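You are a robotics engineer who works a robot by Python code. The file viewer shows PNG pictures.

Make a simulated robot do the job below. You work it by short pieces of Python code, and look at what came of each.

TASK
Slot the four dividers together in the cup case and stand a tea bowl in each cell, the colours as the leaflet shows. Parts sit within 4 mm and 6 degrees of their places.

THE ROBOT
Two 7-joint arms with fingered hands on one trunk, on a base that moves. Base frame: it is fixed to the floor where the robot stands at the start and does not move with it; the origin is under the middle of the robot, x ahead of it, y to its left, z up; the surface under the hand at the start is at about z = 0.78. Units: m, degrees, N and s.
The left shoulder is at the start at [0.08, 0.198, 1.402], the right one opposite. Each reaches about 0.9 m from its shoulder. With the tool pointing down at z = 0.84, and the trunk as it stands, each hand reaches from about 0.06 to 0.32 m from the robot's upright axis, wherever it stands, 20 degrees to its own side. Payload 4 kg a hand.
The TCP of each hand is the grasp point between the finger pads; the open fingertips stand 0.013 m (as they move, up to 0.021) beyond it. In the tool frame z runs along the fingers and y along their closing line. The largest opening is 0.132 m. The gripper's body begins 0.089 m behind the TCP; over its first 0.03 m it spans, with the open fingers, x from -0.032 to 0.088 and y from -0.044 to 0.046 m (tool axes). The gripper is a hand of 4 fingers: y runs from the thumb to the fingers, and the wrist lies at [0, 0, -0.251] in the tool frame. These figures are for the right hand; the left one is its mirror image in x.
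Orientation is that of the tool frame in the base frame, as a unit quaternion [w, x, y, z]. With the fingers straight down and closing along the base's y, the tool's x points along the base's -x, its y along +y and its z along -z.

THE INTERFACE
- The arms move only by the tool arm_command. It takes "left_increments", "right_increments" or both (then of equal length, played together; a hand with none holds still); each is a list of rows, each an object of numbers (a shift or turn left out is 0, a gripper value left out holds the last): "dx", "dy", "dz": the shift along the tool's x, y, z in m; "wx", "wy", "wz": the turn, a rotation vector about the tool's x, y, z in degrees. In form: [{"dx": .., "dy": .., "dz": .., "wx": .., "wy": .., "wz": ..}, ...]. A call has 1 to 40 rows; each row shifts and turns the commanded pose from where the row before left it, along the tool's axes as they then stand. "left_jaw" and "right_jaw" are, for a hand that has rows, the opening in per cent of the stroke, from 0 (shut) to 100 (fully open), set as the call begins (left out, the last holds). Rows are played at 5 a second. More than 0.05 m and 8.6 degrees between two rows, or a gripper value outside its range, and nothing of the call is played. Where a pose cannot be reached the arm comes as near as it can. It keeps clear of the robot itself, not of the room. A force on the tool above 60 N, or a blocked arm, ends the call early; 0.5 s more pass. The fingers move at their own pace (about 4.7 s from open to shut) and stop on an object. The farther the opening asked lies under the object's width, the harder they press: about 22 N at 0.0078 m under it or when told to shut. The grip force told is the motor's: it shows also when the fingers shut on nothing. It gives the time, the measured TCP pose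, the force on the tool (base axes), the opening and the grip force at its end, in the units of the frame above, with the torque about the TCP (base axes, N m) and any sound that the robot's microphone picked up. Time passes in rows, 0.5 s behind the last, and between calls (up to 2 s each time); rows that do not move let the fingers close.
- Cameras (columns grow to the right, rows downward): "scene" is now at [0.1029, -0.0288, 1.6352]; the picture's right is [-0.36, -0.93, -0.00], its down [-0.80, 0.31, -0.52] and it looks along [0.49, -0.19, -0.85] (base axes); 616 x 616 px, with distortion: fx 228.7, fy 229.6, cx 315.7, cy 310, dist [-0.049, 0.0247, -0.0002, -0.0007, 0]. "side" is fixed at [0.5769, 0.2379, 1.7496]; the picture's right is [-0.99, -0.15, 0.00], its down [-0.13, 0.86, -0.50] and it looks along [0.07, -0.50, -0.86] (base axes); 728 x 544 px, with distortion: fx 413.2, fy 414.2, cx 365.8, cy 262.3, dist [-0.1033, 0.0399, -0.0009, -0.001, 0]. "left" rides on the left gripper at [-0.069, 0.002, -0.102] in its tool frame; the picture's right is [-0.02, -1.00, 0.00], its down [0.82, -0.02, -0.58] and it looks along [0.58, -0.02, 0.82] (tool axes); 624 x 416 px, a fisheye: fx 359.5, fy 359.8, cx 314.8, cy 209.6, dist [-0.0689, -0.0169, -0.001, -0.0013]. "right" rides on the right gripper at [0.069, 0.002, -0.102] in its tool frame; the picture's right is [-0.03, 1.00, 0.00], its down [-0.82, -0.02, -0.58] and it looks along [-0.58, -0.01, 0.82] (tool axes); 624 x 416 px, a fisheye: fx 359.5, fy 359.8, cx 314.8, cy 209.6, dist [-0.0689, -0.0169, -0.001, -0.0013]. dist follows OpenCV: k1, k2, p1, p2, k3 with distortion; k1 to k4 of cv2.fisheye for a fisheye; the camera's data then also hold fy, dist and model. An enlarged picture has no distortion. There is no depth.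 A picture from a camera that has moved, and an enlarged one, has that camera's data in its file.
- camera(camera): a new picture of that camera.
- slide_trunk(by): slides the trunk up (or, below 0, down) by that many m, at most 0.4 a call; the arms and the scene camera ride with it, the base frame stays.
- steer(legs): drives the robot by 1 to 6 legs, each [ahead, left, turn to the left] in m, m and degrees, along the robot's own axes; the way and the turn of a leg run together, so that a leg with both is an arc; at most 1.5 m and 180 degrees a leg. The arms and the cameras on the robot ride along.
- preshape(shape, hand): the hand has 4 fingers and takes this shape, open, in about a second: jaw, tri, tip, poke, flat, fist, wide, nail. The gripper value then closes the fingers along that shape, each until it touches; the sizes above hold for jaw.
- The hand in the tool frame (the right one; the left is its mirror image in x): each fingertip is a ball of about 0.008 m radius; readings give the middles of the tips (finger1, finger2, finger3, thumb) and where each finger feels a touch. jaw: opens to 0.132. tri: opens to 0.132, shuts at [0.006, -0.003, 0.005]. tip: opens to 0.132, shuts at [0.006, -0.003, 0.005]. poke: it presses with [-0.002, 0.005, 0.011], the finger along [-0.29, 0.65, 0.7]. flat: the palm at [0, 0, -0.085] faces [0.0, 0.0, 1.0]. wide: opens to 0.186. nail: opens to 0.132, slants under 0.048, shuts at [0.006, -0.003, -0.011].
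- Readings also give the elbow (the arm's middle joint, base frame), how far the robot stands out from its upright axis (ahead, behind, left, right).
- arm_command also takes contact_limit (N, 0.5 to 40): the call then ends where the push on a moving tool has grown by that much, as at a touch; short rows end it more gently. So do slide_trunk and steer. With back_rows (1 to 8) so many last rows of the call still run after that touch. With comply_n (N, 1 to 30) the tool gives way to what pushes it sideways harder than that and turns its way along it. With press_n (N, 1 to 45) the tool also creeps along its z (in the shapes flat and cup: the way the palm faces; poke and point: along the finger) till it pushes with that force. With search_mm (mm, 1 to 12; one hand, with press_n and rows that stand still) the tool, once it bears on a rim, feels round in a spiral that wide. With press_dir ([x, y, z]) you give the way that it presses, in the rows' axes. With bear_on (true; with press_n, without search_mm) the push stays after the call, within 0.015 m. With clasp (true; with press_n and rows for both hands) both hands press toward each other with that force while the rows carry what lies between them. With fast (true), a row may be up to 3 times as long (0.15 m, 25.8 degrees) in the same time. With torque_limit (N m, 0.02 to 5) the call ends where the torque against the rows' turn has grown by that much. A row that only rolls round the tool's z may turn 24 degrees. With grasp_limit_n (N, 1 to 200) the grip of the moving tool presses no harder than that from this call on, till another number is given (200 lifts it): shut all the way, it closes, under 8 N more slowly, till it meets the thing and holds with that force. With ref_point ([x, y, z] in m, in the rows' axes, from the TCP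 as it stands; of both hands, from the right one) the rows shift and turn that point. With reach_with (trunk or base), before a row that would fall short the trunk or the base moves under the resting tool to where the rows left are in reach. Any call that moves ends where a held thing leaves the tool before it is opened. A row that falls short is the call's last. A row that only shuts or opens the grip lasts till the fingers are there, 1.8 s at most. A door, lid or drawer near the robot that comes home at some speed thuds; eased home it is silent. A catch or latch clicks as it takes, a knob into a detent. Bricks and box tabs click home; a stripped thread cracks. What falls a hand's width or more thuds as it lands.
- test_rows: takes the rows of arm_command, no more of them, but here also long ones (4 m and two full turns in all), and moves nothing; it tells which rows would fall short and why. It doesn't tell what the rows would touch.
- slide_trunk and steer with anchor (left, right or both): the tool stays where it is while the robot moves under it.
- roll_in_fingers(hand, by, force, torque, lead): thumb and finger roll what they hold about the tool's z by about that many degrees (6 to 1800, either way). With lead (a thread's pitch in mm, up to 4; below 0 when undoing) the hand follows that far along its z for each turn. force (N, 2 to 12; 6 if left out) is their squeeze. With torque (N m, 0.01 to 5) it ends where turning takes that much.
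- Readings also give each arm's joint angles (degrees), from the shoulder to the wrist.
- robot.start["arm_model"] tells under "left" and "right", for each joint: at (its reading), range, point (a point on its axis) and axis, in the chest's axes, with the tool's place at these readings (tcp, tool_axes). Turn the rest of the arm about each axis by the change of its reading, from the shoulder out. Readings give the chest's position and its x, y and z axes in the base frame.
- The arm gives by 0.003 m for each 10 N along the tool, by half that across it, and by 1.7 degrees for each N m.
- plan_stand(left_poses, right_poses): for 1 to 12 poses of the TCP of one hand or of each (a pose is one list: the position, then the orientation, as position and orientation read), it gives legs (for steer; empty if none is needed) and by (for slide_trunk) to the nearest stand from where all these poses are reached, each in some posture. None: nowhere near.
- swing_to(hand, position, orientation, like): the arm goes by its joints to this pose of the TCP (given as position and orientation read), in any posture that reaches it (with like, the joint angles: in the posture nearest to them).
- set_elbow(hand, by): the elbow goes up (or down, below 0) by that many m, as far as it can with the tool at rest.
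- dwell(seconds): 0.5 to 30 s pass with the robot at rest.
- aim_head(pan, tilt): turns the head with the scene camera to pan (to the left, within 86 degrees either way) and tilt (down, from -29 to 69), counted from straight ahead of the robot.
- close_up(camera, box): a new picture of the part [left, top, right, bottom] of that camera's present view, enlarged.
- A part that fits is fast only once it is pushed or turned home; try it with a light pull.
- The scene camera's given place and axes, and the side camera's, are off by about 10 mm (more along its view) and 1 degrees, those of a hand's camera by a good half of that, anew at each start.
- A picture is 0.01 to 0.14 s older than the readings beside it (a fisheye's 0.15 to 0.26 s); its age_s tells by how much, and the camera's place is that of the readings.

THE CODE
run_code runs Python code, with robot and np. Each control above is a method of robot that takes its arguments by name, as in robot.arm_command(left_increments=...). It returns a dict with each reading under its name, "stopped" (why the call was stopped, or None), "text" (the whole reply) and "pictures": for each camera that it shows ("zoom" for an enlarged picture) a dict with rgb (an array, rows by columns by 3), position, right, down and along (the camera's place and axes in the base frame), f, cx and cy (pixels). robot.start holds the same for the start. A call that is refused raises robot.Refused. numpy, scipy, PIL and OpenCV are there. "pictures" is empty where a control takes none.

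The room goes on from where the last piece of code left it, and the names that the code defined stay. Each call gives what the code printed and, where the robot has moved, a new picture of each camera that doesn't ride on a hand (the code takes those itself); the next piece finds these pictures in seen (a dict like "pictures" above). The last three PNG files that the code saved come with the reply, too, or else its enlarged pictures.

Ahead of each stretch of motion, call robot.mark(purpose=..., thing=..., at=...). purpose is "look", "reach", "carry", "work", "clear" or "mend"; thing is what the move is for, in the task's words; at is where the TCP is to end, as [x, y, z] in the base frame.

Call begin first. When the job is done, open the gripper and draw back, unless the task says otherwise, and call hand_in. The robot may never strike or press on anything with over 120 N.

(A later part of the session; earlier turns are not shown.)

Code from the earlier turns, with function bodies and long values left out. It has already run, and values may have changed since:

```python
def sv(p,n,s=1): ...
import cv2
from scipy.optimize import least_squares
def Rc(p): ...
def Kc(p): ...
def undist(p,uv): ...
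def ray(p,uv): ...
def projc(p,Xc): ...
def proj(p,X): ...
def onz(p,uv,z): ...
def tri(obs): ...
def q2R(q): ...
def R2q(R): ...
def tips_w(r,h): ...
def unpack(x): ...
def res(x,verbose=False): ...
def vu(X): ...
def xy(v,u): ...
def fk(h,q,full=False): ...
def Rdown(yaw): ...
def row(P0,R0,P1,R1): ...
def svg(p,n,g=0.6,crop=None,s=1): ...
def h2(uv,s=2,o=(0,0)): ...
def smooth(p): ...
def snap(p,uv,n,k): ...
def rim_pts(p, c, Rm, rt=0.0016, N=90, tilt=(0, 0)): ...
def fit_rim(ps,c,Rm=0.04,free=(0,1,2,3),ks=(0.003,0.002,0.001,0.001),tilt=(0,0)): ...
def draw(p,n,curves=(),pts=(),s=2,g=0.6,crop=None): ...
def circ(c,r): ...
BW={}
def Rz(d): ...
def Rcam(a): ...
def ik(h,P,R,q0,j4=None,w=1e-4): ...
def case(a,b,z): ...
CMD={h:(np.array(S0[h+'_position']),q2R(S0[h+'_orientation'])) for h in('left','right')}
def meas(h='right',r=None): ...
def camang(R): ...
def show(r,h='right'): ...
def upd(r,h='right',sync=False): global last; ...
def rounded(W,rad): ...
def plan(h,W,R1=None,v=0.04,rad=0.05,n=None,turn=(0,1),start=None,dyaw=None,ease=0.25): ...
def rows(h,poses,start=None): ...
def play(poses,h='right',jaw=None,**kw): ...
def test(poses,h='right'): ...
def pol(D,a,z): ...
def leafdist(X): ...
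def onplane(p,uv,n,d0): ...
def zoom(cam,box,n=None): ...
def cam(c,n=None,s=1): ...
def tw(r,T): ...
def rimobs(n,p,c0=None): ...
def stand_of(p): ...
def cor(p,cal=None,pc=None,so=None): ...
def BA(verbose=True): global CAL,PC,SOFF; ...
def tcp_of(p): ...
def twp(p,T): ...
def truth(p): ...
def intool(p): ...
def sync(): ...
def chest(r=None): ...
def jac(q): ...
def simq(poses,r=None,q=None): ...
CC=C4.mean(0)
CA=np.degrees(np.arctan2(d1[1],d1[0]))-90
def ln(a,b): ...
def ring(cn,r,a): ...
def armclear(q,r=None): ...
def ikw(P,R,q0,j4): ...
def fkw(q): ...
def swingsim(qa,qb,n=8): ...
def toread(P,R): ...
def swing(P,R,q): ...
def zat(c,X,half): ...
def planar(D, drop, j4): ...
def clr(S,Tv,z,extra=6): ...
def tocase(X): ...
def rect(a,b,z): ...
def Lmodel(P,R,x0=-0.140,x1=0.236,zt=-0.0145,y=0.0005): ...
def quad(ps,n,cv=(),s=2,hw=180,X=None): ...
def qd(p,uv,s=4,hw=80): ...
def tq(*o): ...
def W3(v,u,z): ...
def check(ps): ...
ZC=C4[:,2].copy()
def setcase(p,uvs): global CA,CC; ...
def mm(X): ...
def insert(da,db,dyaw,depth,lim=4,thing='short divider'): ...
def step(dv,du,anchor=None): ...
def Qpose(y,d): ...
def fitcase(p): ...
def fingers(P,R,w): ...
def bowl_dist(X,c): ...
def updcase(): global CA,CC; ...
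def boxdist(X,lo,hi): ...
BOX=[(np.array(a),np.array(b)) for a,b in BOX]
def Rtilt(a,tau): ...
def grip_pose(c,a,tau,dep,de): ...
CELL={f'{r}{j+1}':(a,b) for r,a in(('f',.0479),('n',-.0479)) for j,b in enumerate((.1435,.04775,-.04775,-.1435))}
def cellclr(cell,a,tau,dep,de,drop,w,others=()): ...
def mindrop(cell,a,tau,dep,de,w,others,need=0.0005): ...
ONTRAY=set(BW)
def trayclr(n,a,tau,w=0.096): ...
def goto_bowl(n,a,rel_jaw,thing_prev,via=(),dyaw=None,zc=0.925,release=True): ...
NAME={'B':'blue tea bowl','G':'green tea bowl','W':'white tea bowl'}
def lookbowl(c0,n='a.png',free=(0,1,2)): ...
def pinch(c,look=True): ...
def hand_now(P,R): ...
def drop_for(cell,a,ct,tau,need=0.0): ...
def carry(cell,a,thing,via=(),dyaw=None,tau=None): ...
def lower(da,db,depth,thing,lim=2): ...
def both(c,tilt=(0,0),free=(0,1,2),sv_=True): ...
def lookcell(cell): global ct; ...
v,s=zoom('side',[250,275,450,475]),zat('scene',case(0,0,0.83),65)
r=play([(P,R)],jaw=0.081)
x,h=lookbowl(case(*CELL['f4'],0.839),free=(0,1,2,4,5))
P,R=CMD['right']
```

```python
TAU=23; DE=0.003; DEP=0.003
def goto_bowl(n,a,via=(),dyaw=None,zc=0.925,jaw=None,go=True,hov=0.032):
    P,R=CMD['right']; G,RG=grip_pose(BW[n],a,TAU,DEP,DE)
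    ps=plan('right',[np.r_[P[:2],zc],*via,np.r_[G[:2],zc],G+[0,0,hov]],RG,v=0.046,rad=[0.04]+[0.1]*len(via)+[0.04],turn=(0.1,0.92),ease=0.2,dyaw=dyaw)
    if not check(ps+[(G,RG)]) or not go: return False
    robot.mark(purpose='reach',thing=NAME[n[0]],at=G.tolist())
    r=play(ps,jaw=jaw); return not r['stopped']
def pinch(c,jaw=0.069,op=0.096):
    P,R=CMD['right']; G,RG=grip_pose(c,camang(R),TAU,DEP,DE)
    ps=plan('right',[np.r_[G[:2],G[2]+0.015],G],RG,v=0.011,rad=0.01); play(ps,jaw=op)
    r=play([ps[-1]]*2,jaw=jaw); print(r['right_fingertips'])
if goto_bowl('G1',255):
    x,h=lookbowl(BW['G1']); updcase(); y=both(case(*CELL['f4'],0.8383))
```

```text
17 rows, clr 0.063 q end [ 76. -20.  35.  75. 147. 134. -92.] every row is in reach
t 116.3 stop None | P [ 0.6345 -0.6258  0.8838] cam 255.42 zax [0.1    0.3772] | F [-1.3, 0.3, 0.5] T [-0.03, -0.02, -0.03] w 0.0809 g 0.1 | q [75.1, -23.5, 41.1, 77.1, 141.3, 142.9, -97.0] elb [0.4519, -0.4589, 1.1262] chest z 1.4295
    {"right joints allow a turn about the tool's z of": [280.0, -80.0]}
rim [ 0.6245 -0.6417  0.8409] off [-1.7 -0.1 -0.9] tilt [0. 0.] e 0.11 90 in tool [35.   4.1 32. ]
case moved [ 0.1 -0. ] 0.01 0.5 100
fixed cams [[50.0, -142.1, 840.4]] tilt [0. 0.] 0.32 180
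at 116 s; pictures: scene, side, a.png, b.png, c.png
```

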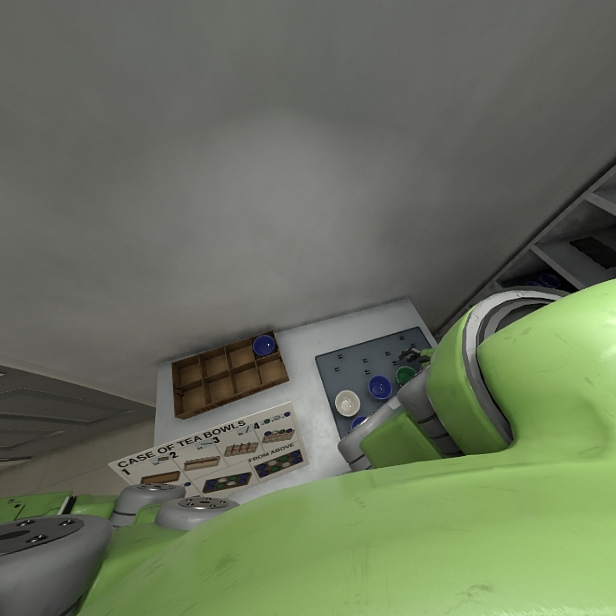

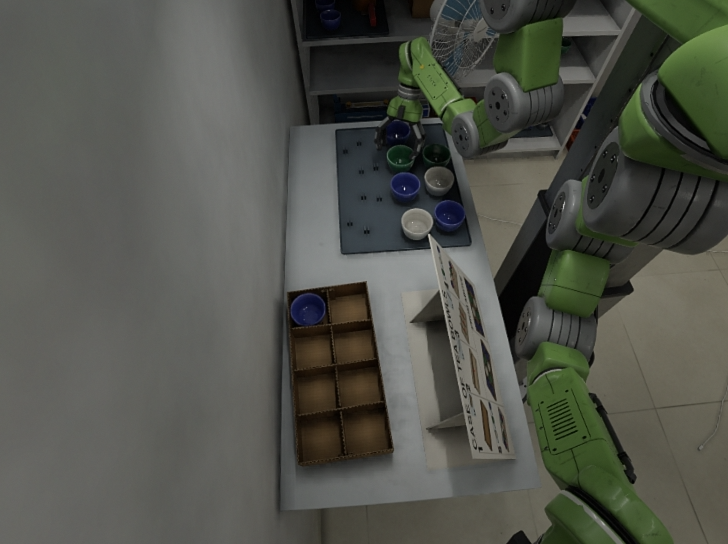

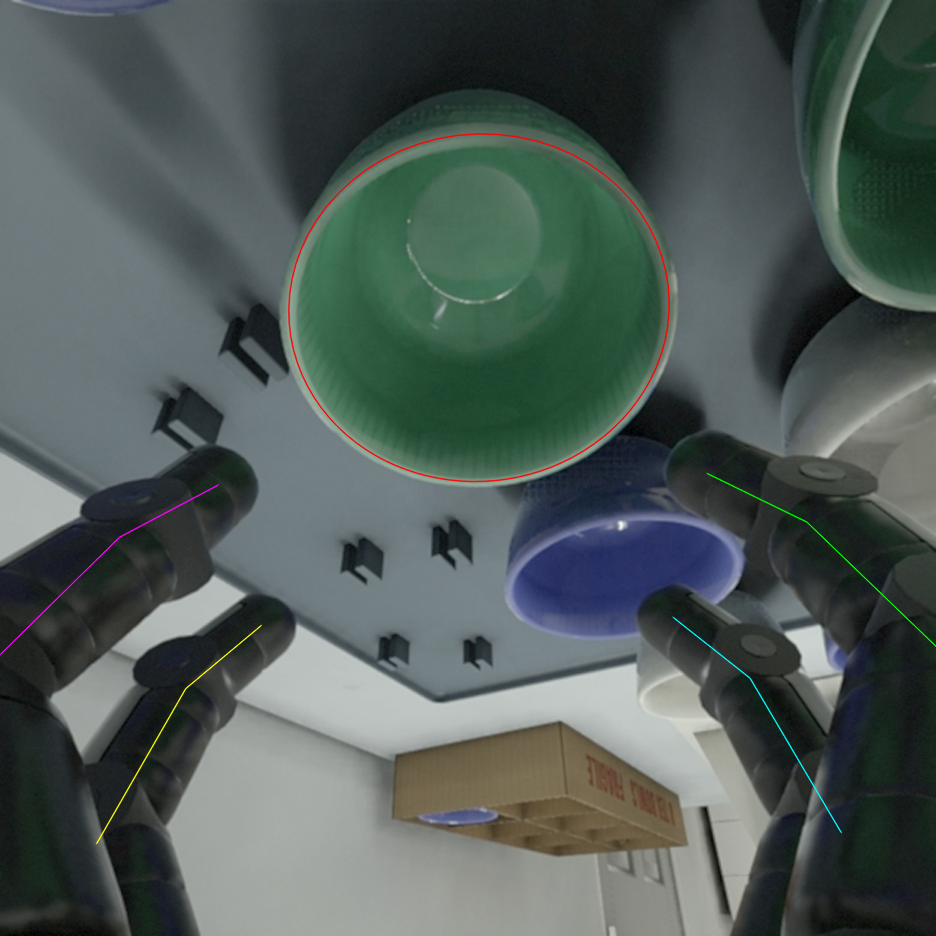

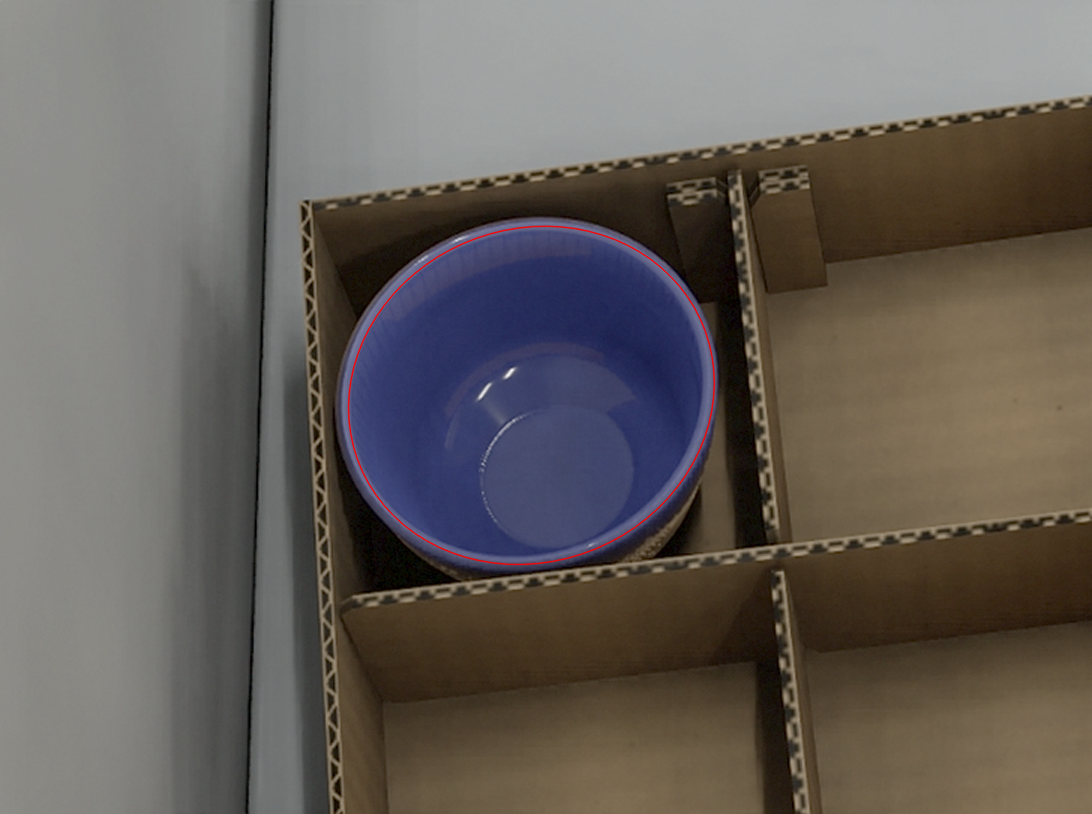

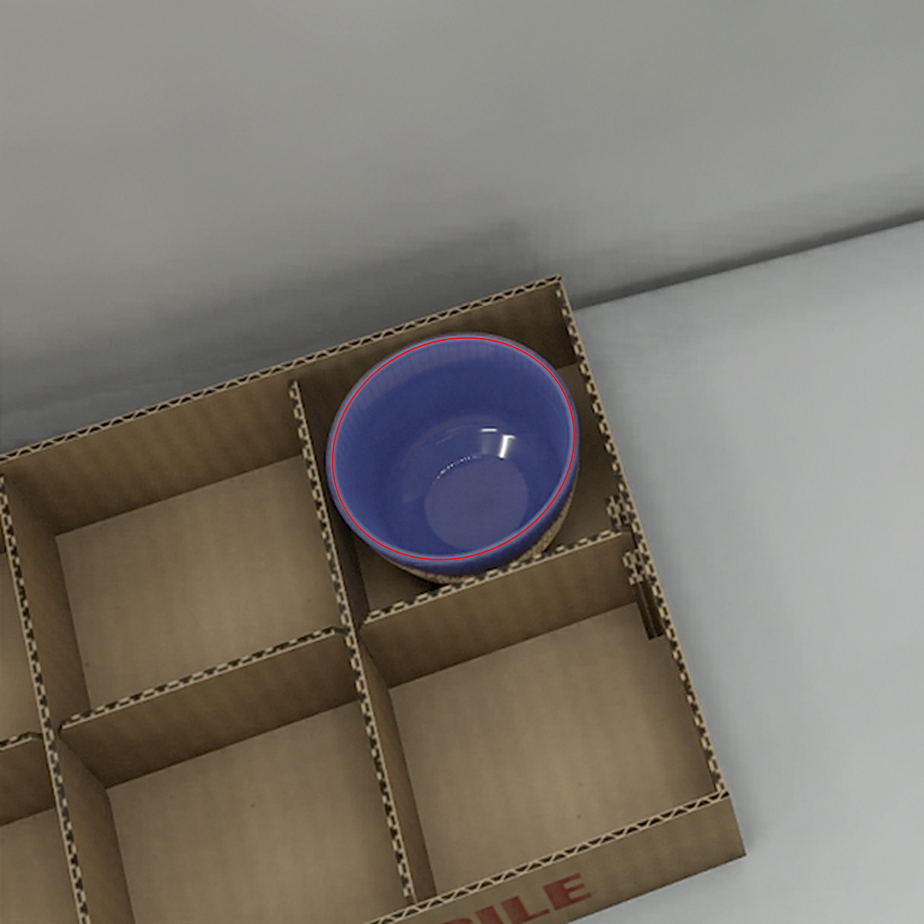

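```python
xg=x.copy()
print(ZC)
from scipy.ndimage import map_coordinates, gaussian_filter1d
def ztop(a,b):
    cs=np.array([(1,-1),(-1,-1),(-1,1),(1,1)])*[.0973,.1932]; k=np.linalg.lstsq(np.c_[cs,np.ones(4)],np.array(ZC),rcond=None)[0]; return k[0]*a+k[1]*b+k[2]
def topline(p,axis,pos,lo,hi,dz):
    g=p['rgb'].astype(float).mean(2); pc=cor(p); t=np.arange(lo,hi,0.0002); s=np.arange(-0.005,0.00501,0.0001)
    T,S=np.meshgrid(t,pos+s); A,B=(S,T) if axis==0 else (T,S)
    X=np.c_[A.ravel(),B.ravel(),0*A.ravel()]@Rz(CA).T+[CC[0],CC[1],0]; X[:,2]=ztop(A.ravel(),B.ravel())+dz
    uv=proj(pc,X); I=map_coordinates(g,[uv[:,1],uv[:,0]],order=1,mode='nearest').reshape(T.shape)
    hp=gaussian_filter1d(I,2,axis=1)-gaussian_filter1d(I,20,axis=1); v=np.sqrt((hp**2).mean(1)); v=np.clip(v-np.percentile(v,25),0,None); w=np.clip(v/v.max(),0.15,0.5)-0.15
    return pos+(w*s).sum()/w.sum()
def cellwalls(p,cell):
    a,b=CELL[cell]; al=[-0.0958,0,0.0958]; bl=[-0.192,-0.0955,0,0.0955,0.192]
    ia=np.searchsorted(al,a); ib=np.searchsorted(bl,b); o=[]
    for pos in al[ia-1:ia+1]: o.append(topline(p,0,pos,b-0.032,b+0.032,0 if abs(pos)>0.09 else -0.005))
    for pos in bl[ib-1:ib+1]: o.append(topline(p,1,pos,a-0.028,a+0.028,0 if abs(pos)>0.18 else -0.005))
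    return np.array(o)*1000
def measure(cell,dz=-0.0085,cams=('side','scene'),pr=True):
    a,b=CELL[cell]; c=case(a,b,ztop(a,b)+dz); out={}
    for cm,half in (('side',50),('scene',40)):
        if cm not in cams: continue
        p=zat(cm,c-[0,0,.01],half); w=cellwalls(p,cell)
        y,e,k=fit_rim([p],c,0.0402,free=(0,1,3),ks=(0.005,0.003,0.0015,0.001)); m=np.array(mm(y[:3])[0])
        off=m[:2]-[w[:2].mean(),w[2:].mean()]; out[cm]=(p,y,w,off)
        if pr: print(cell,cm,'walls',w.round(1),'rim',m[:2],'R',round(y[3]*1000,1),'off',off.round(1),'e',round(e,2),k)
    return out
o=measure('f4'); draw(o['side'][0],'b.png',[circ(o['side'][1][:3],o['side'][1][3])],s=1.5); draw(o['scene'][0],'c.png',[circ(o['scene'][1][:3],o['scene'][1][3])],s=1.5)
for c in ('f1','f2','f3','n1','n2','n3','n4'):
    print(c,[cellwalls(zat(cm,case(*CELL[c],0.83),hf),c).round(1) for cm,hf in (('side',50),('scene',40))])
```

```text
[0.8455 0.8473 0.8476 0.8468]
f4 side walls [   1.1   96.3 -191.6  -97.5] rim [  51.2 -143.7] R 40.5 off [2.5 0.9] e 0.03 90
f4 scene walls [   1.5   95.8 -190.9  -95.4] rim [  51.1 -141.8] R 40.5 off [2.5 1.3] e 0.13 90
f1 [array([  0.3,  95.7,  97. , 192.6]), array([  0.5,  95.2,  99.2, 193.8])]
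f2 [array([ 0.7, 95.9, -1.2, 96.9]), array([ 0.4, 95.2,  0.9, 99.1])]
f3 [array([  0.9,  96.1, -97.5,  -1.2]), array([  0.9,  95.6, -95.4,   0.9])]
n1 [array([-96.6,   0.4,  94.9, 192.2]), array([-97.6,   0.3,  96.9, 193.3])]
n2 [array([-96.3,   0.6,  -1.8,  94.9]), array([-97.1,   0.7,   0.2,  97. ])]
n3 [array([-96. ,   0.9, -95.2,  -1.8]), array([-97. ,   0.8, -93.6,   0.1])]
n4 [array([ -95.8,    1.2, -191.7,  -95.1]), array([ -96.9,    1.5, -191.2,  -93.5])]
at 116 s; pictures: b.png, c.png
```

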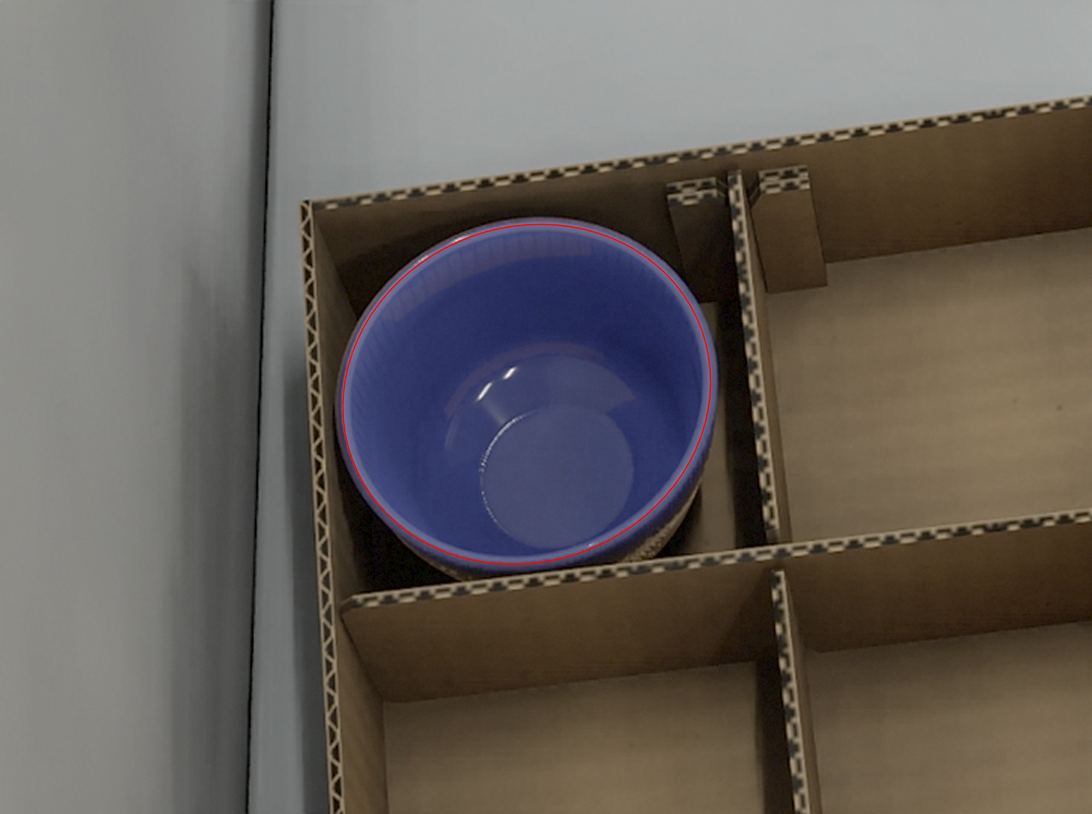

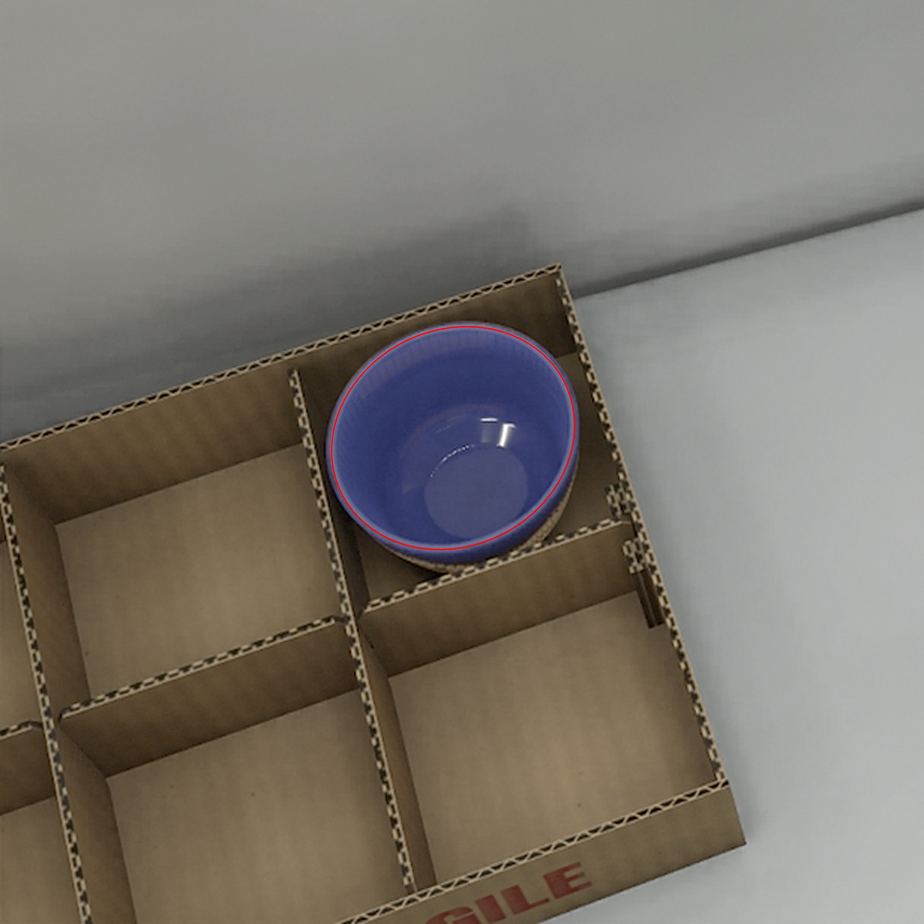

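```python
pinch(xg[:3]); x,h=lookbowl(xg[:3],free=(0,1,2,4,5)); P,R=CMD['right']; ct=R.T@(x[:3]-P); print(drop_for('f3',225,ct,TAU))
```

```text
t 117.4 stop None | P [ 0.6302 -0.6268  0.8487] cam 255.4 zax [0.0988 0.3787] | F [-0.1, 0.1, -0.3] T [0.02, 0.0, 0.03] w 0.0927 g 0.1 | q [76.1, -20.1, 34.8, 75.0, 146.8, 134.3, -93.3] elb [0.4539, -0.4595, 1.1181] chest z 1.4295
    {"right joints allow a turn about the tool's z of": [270.0, -80.0]}
t 118.9 stop None | P [ 0.6305 -0.6266  0.8486] cam 255.24 zax [0.092 0.378] | F [0.3, 0.2, 0.1] T [0.03, 0.0, 0.03] w 0.0653 g 2.0 | q [75.7, -20.0, 34.8, 74.8, 146.4, 134.4, -92.9] elb [0.4548, -0.4597, 1.1175] chest z 1.4295
    {'left_mean force': [-0.07, -0.04, 0.28], 'right_mean force': [0.32, -0.11, 0.01], 'right_touch': [[0.0196, 0.0416, 0.0038], None, None, [0.0178, -0.0396, 0.002]], "right joints allow a turn about the tool's z of": [270.0, -80.0]}
[[0.0177, 0.0472, 0.0054], [-0.0173, 0.0289, 0.0047], [-0.018, -0.0284, 0.0037], [0.0179, -0.0458, 0.0052]]
rim [ 0.6231 -0.6422  0.8394] off [-1.4 -0.6 -1.6] tilt [ 0.9 -1.2] e 0.13 89 in tool [19.2  1.2  1. ]
6
at 119 s; pictures: scene, side, a.png
```

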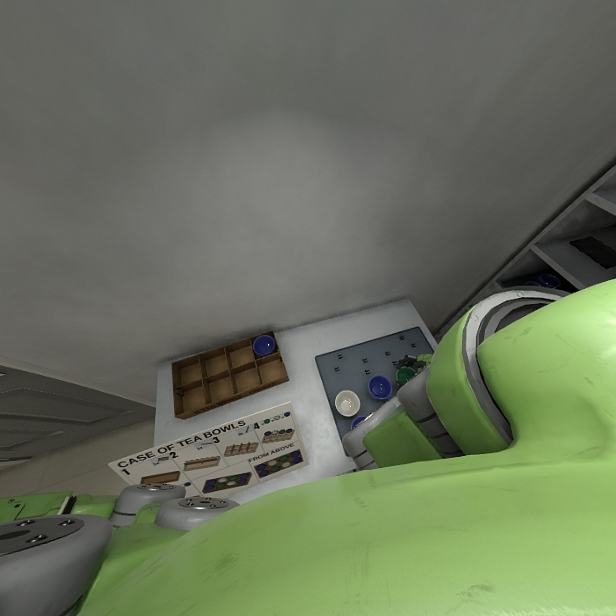

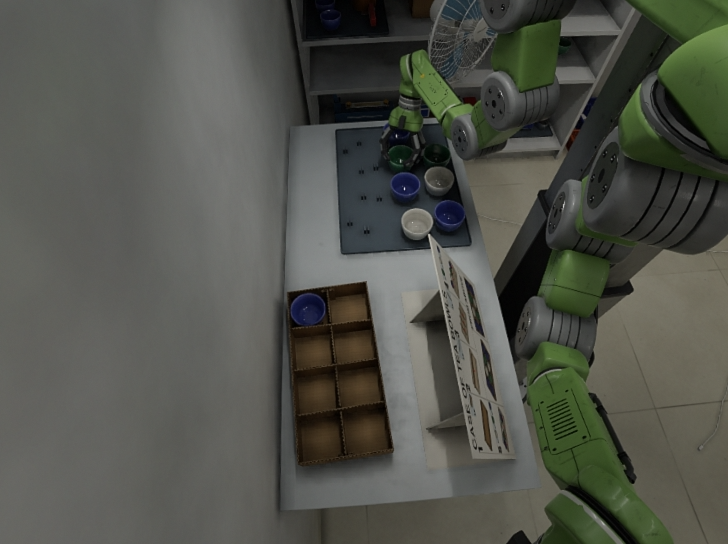

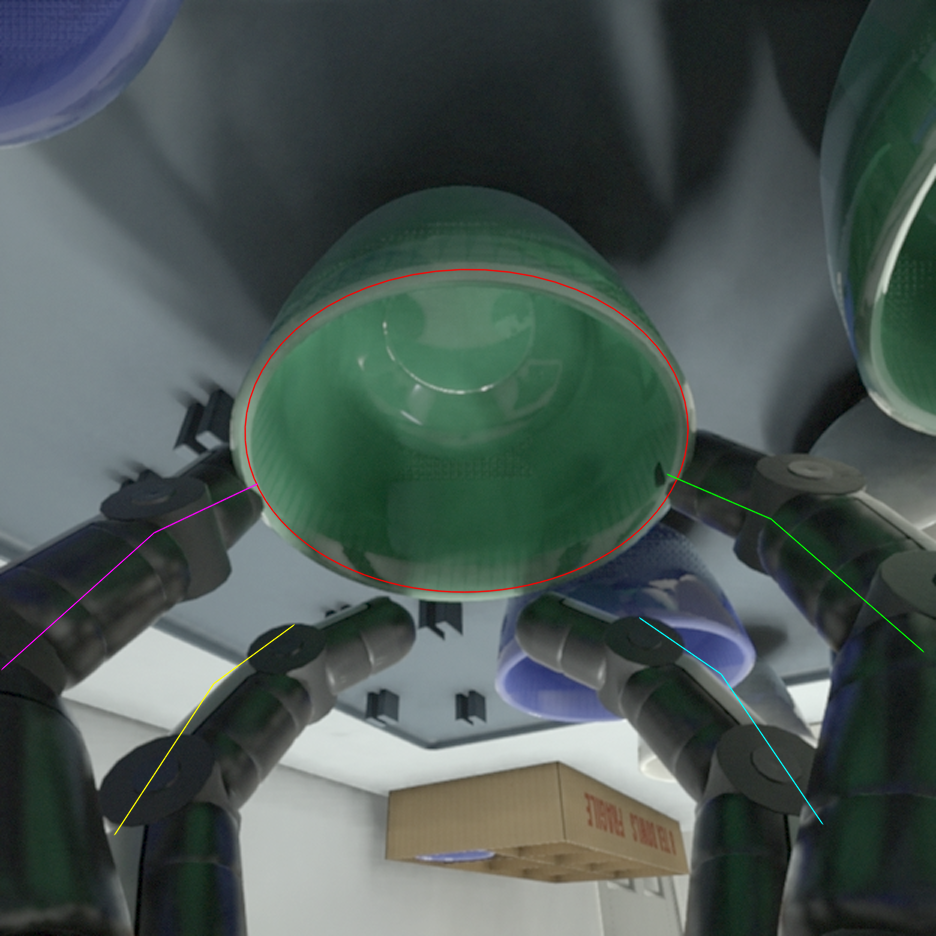

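```python
if carry('f3',225,'green tea bowl'):
    ONTRAY.discard('G1'); x,y,h=lookcell('f3'); print(drop_for('f3',225,ct,TAU))
```

```text
27 rows, clr 0.027 q end [-35.  13.   8.  67. 163.  78.  55.] every row is in reach
t 125.4 stop None | P [ 0.7652 -0.0181  0.893 ] cam 242.43 zax [0.1814 0.3504] | F [0.5, 0.4, -1.7] T [0.03, 0.0, 0.0] w 0.0686 g 1.6 | q [-34.6, 9.3, 13.6, 74.2, 159.0, 88.5, 51.7] elb [0.5222, -0.3452, 1.1227] chest z 1.4298
    {'right_touch': [[0.0188, 0.0421, 0.0037], None, None, [0.0176, -0.0396, 0.0026]], "right joints allow a turn about the tool's z of": [120.0, -220.0]}
[[0.0181, 0.0481, 0.0051], [-0.0178, 0.0347, 0.005], [-0.0185, -0.0352, 0.0047], [0.0179, -0.0458, 0.0052]]
rim [ 0.7563 -0.0304  0.8844] off [-2.2  0.7  1.4] tilt [-0.3 -1.1] e 0.13 90 in tool [19.2  1.5  1.5]
hand cam [[46.0, -46.4, 884.4]] cell (0.0479, -0.04775)
fixed cams [[45.5, -47.8, 883.4]] tilt [-0.3 -1.1] 0.3 116
6
at 125 s; pictures: scene, side, a.png, b.png, c.png
```

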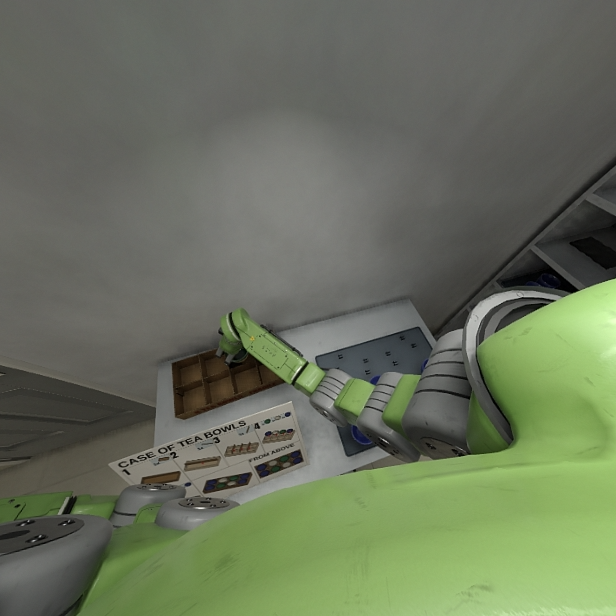

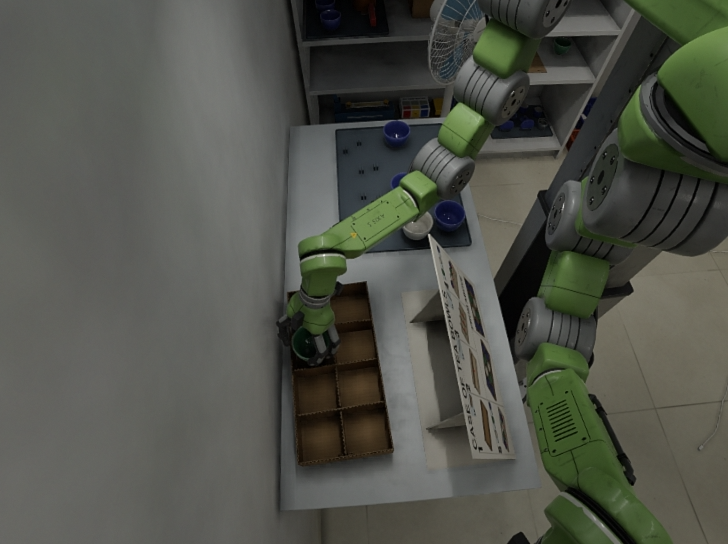

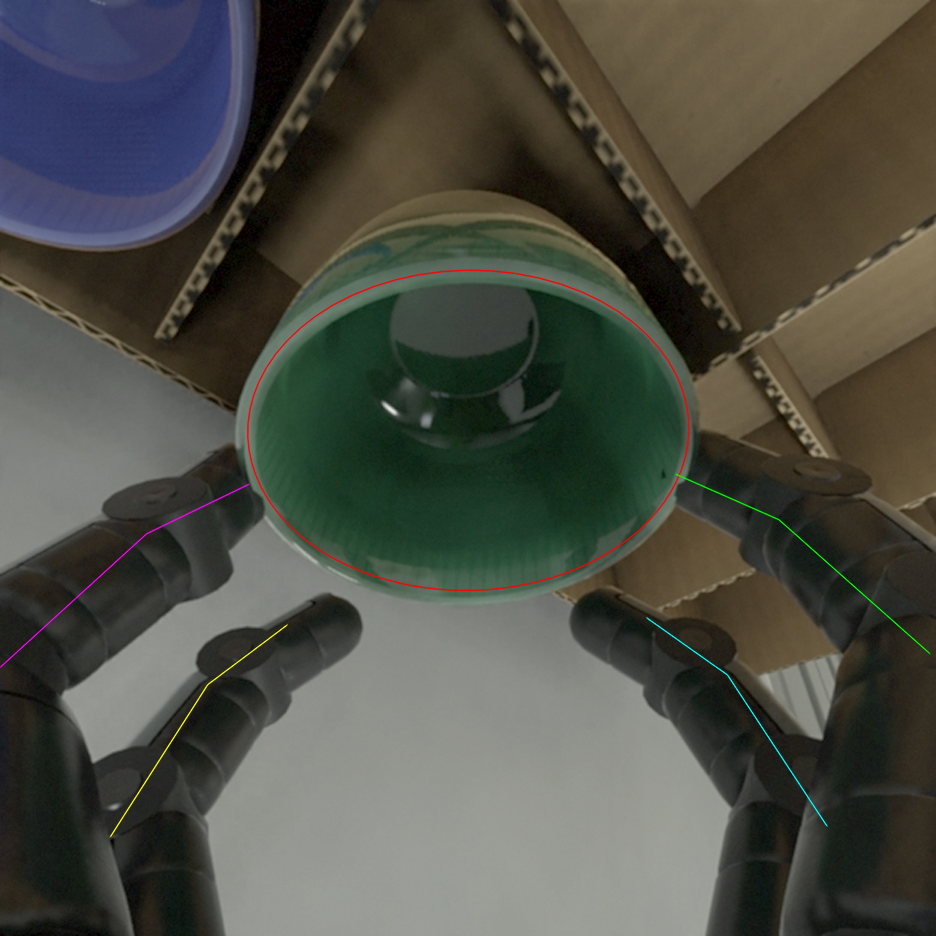

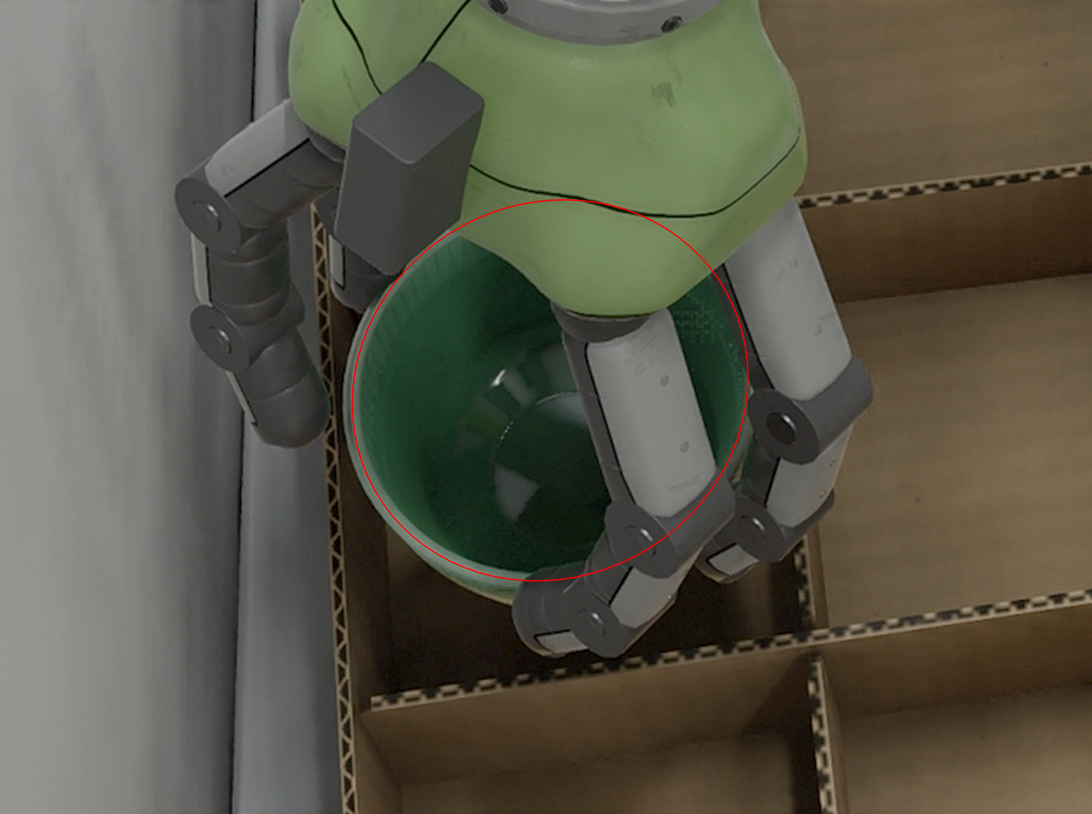

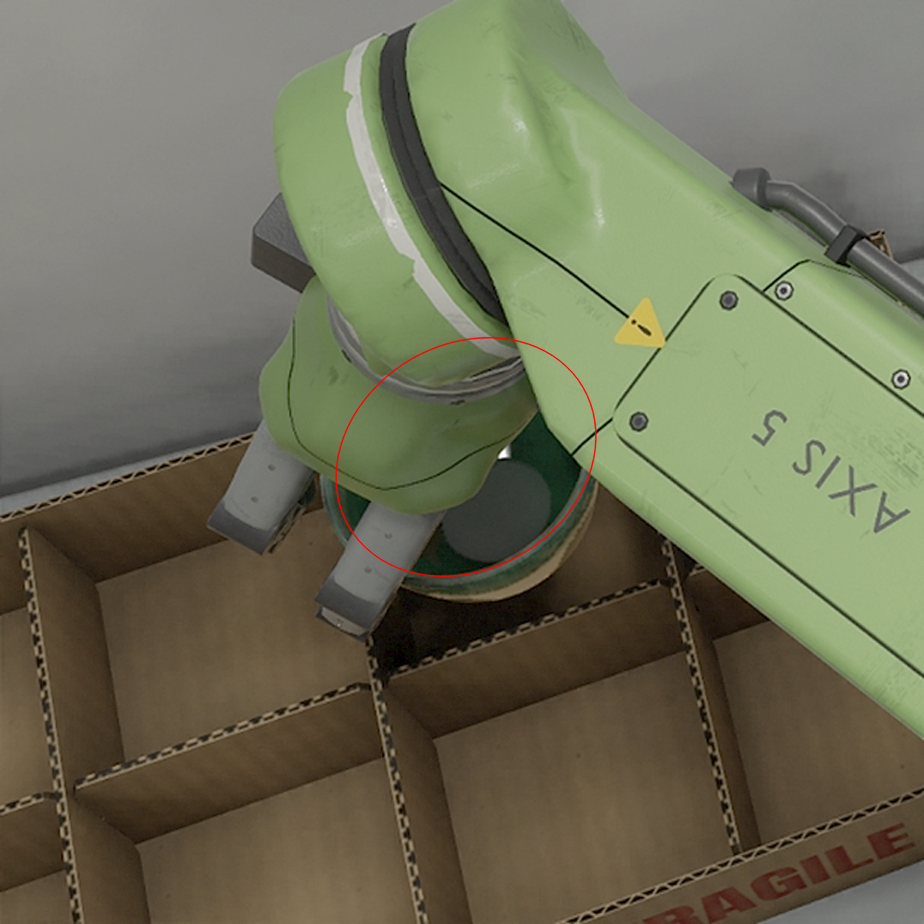

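```python
def handfit(sv_='a.png'):
    """shift of the case as the hand camera sees it (a,b,z in mm), from the tops of walls and dividers"""
    p=zoom('right',[40,0,584,380]); pc=cor(p); P,R=CMD['right']; Hh,Ww=p['rgb'].shape[:2]
    mask=np.zeros((Hh,Ww),np.uint8); c=P+R@ct
    pts=np.concatenate([proj(pc,circ(c,0.046)),proj(pc,circ(c-[0,0,0.03],0.043)),proj(pc,circ(c-[0,0,0.05],0.034))]); cv2.fillConvexPoly(mask,cv2.convexHull(pts.astype(np.int32)),1)
    for f in hand_now(P,R):
        for X in f:
            d=(X-pc['position'])@pc['along']
            if d>0.02: uv=proj(pc,X)[0]; cv2.circle(mask,(int(uv[0]),int(uv[1])),int(p['f']*0.014/d),1,-1)
    obs=[]; cur=[]
    L=[(0,a,b0,b0+0.02,(0 if abs(a)>.09 else -.005),ref) for a,ref in((-0.0958,-0.0963),(0,0.0007),(0.0958,0.0958)) for bc in(-.1435,-.048,.048,.1435) for b0 in(bc-.032,bc-.01,bc+.012)]
    L+=[(1,b,a0,a0+0.02,(0 if abs(b)>.18 else -.005),r0+sl*(a0+.01)) for b,r0,sl in((-.192,-.1914,0),(-.0955,-.0954,-.022),(0,-.0005,.007),(.0955,.097,.022),(.192,.193,0)) for ac in(-.048,.048) for a0 in(ac-.03,ac-.01,ac+.01)]
    for ax,pos,lo,hi,dz,ref in L:
        X=np.array([case(*((ref+e,t) if ax==0 else (t,ref+e)),0.8468+dz) for t in np.linspace(lo,hi,5) for e in(-.004,.004)])
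        if ((X-pc['position'])@pc['along']).min()<0.04 or np.linalg.norm((X.mean(0)-pc['position'])[:2])>0.17: continue
        uv=proj(pc,X)
        if uv.min()<2 or uv[:,0].max()>Ww-3 or uv[:,1].max()>Hh-3 or mask[uv[:,1].astype(int),uv[:,0].astype(int)].any(): continue
        m=topline(p,ax,ref,lo,hi,dz); d=(X.mean(0)-pc['position'])@Rz(CA); obs.append((ax,(m-ref)*1000,-d[ax]/d[2]))
        cur.append(np.array([case(*((m,t) if ax==0 else (t,m)),ztop(*((m,t) if ax==0 else (t,m)))+dz) for t in(lo,hi)]))
    O=np.array(obs); A=np.c_[O[:,0]==0,O[:,0]==1,O[:,2]]
    so=least_squares(lambda k:np.r_[A@k-O[:,1],k*[.03,.03,.15]],np.zeros(3),loss='cauchy',f_scale=0.4)
    if sv_: draw(p,sv_,cur,s=1.5)
    print('case in hand cam: shift',so.x.round(1),'res',so.fun[:-3].round(1)); return so.x
sh=handfit()
y2,e,k=fit_rim([h],x[:3],0.0405,free=(0,1,2,4,5),ks=(0.002,0.001,0.001),tilt=x[4:]); print(mm(y2[:3]),np.degrees(y2[4:]),e)
```

```text
case in hand cam: shift [1.9 0.5 0.2] res [ 0.1  0.1 -0.2 -0.  -0.2  0.  -0.1  0.1  0.1]
[[46.5, -46.0, 883.8]] [-0.3429 -1.0687] 0.12383916866885877
at 125 s; pictures: a.png
```

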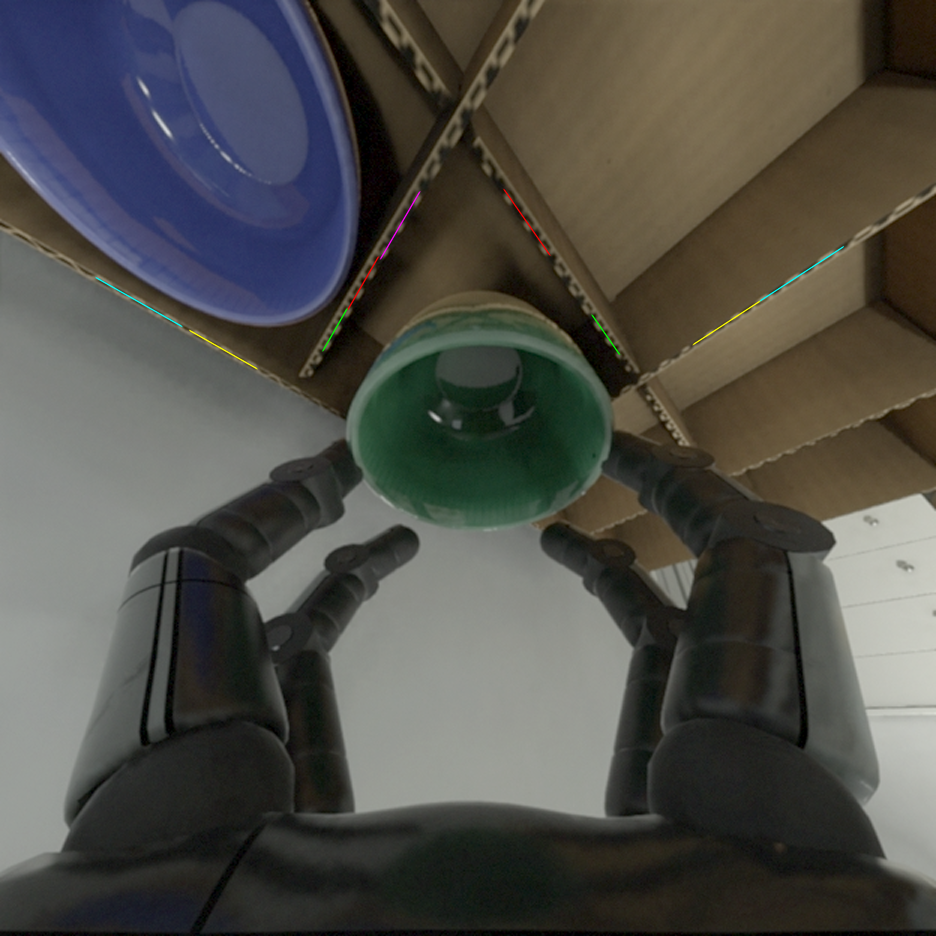

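```python
TGT={'f1':(47.8,145.2),'f2':(47.8,48.9),'f3':(47.9,-47.7),'f4':(47.9,-143.5),'n1':(-48.2,144.6),'n2':(-48.2,48.2),'n3':(-48.1,-47.4),'n4':(-48.0,-143.0)}
p=zoom('right',[0,0,330,220]); yb,e,k=fit_rim([p],case(0.053,-0.1423,0.8385),0.0405,free=(0,1,2),ks=(0.003,0.0015,0.001)); print('blue in hand cam',np.array(mm(yb[:3]))-sh,e,k)
m=np.array(mm(y2[:3])[0])-sh; d=(np.array(TGT['f3'])-m[:2])/1000; print(m,d)
lower(d[0]-0.0004,d[1],0.0398,'green tea bowl')
def incell(cell,sv_=True):
    global ct
    sync(); P,R=CMD['right']; h=zoom('right',[110,0,520,330]); x,e,k=fit_rim([h],P+R@ct,0.0405,free=(0,1,2,4,5),ks=(0.004,0.003,0.0015,0.001,0.001)); ct=R.T@(x[:3]-P)
    if sv_: draw(h,'b.png',[circ(x[:3],0.0405)],s=1.5)
    sh=handfit(); m=np.array(mm(x[:3])[0])-sh; d=np.array(TGT[cell])-m[:2]
    print('rim in case',m.round(1),'to go',d.round(1),'above seat',round(m[2]-838.4,1),'tilt',np.degrees(x[4:]).round(1),'e',round(e,2),'ct',(ct*1000).round(1),'free drop',drop_for(cell,camang(R)-CA,ct,TAU)); return m,d/1000
m,d=incell('f3')
```

```text
blue in hand cam [[  50.8103 -142.9549  839.3563]] 0.11944298386403845 72
[ 44.6103 -46.4549 883.5563] [ 0.0033 -0.0012]
9 rows, clr 0.029 q end [-34.  12.   9.  68. 163.  79.  54.] every row is in reach
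t 127.7 stop None | P [ 0.7698 -0.0172  0.8525] cam 242.34 zax [0.1813 0.3479] | F [-0.4, -0.3, -1.2] T [0.03, -0.03, 0.0] w 0.0705 g 2.9 | q [-34.2, 12.0, 9.4, 68.5, 162.8, 79.5, 53.9] elb [0.5284, -0.3417, 1.1238] chest z 1.4298
    {'right_touch': [[0.0184, 0.0412, 0.004], None, None, [0.018, -0.04, 0.0031]], "right joints allow a turn about the tool's z of": [110.0, -220.0]}
[[0.0181, 0.0481, 0.0051], [-0.0178, 0.0384, 0.005], [-0.0182, -0.0377, 0.006], [0.0179, -0.0458, 0.0052]]
case in hand cam: shift [-0.3 -0.2 -0. ] res [-1.   0.5 -0.1  0. ]
rim in case [ 49.3 -48.1 845. ] to go [-1.4  0.4] above seat 6.6 tilt [ 1.4 -1.5] e 0.07 ct [18.5  1.5  1. ] free drop 6
at 128 s; pictures: scene, side, b.png, a.png
```

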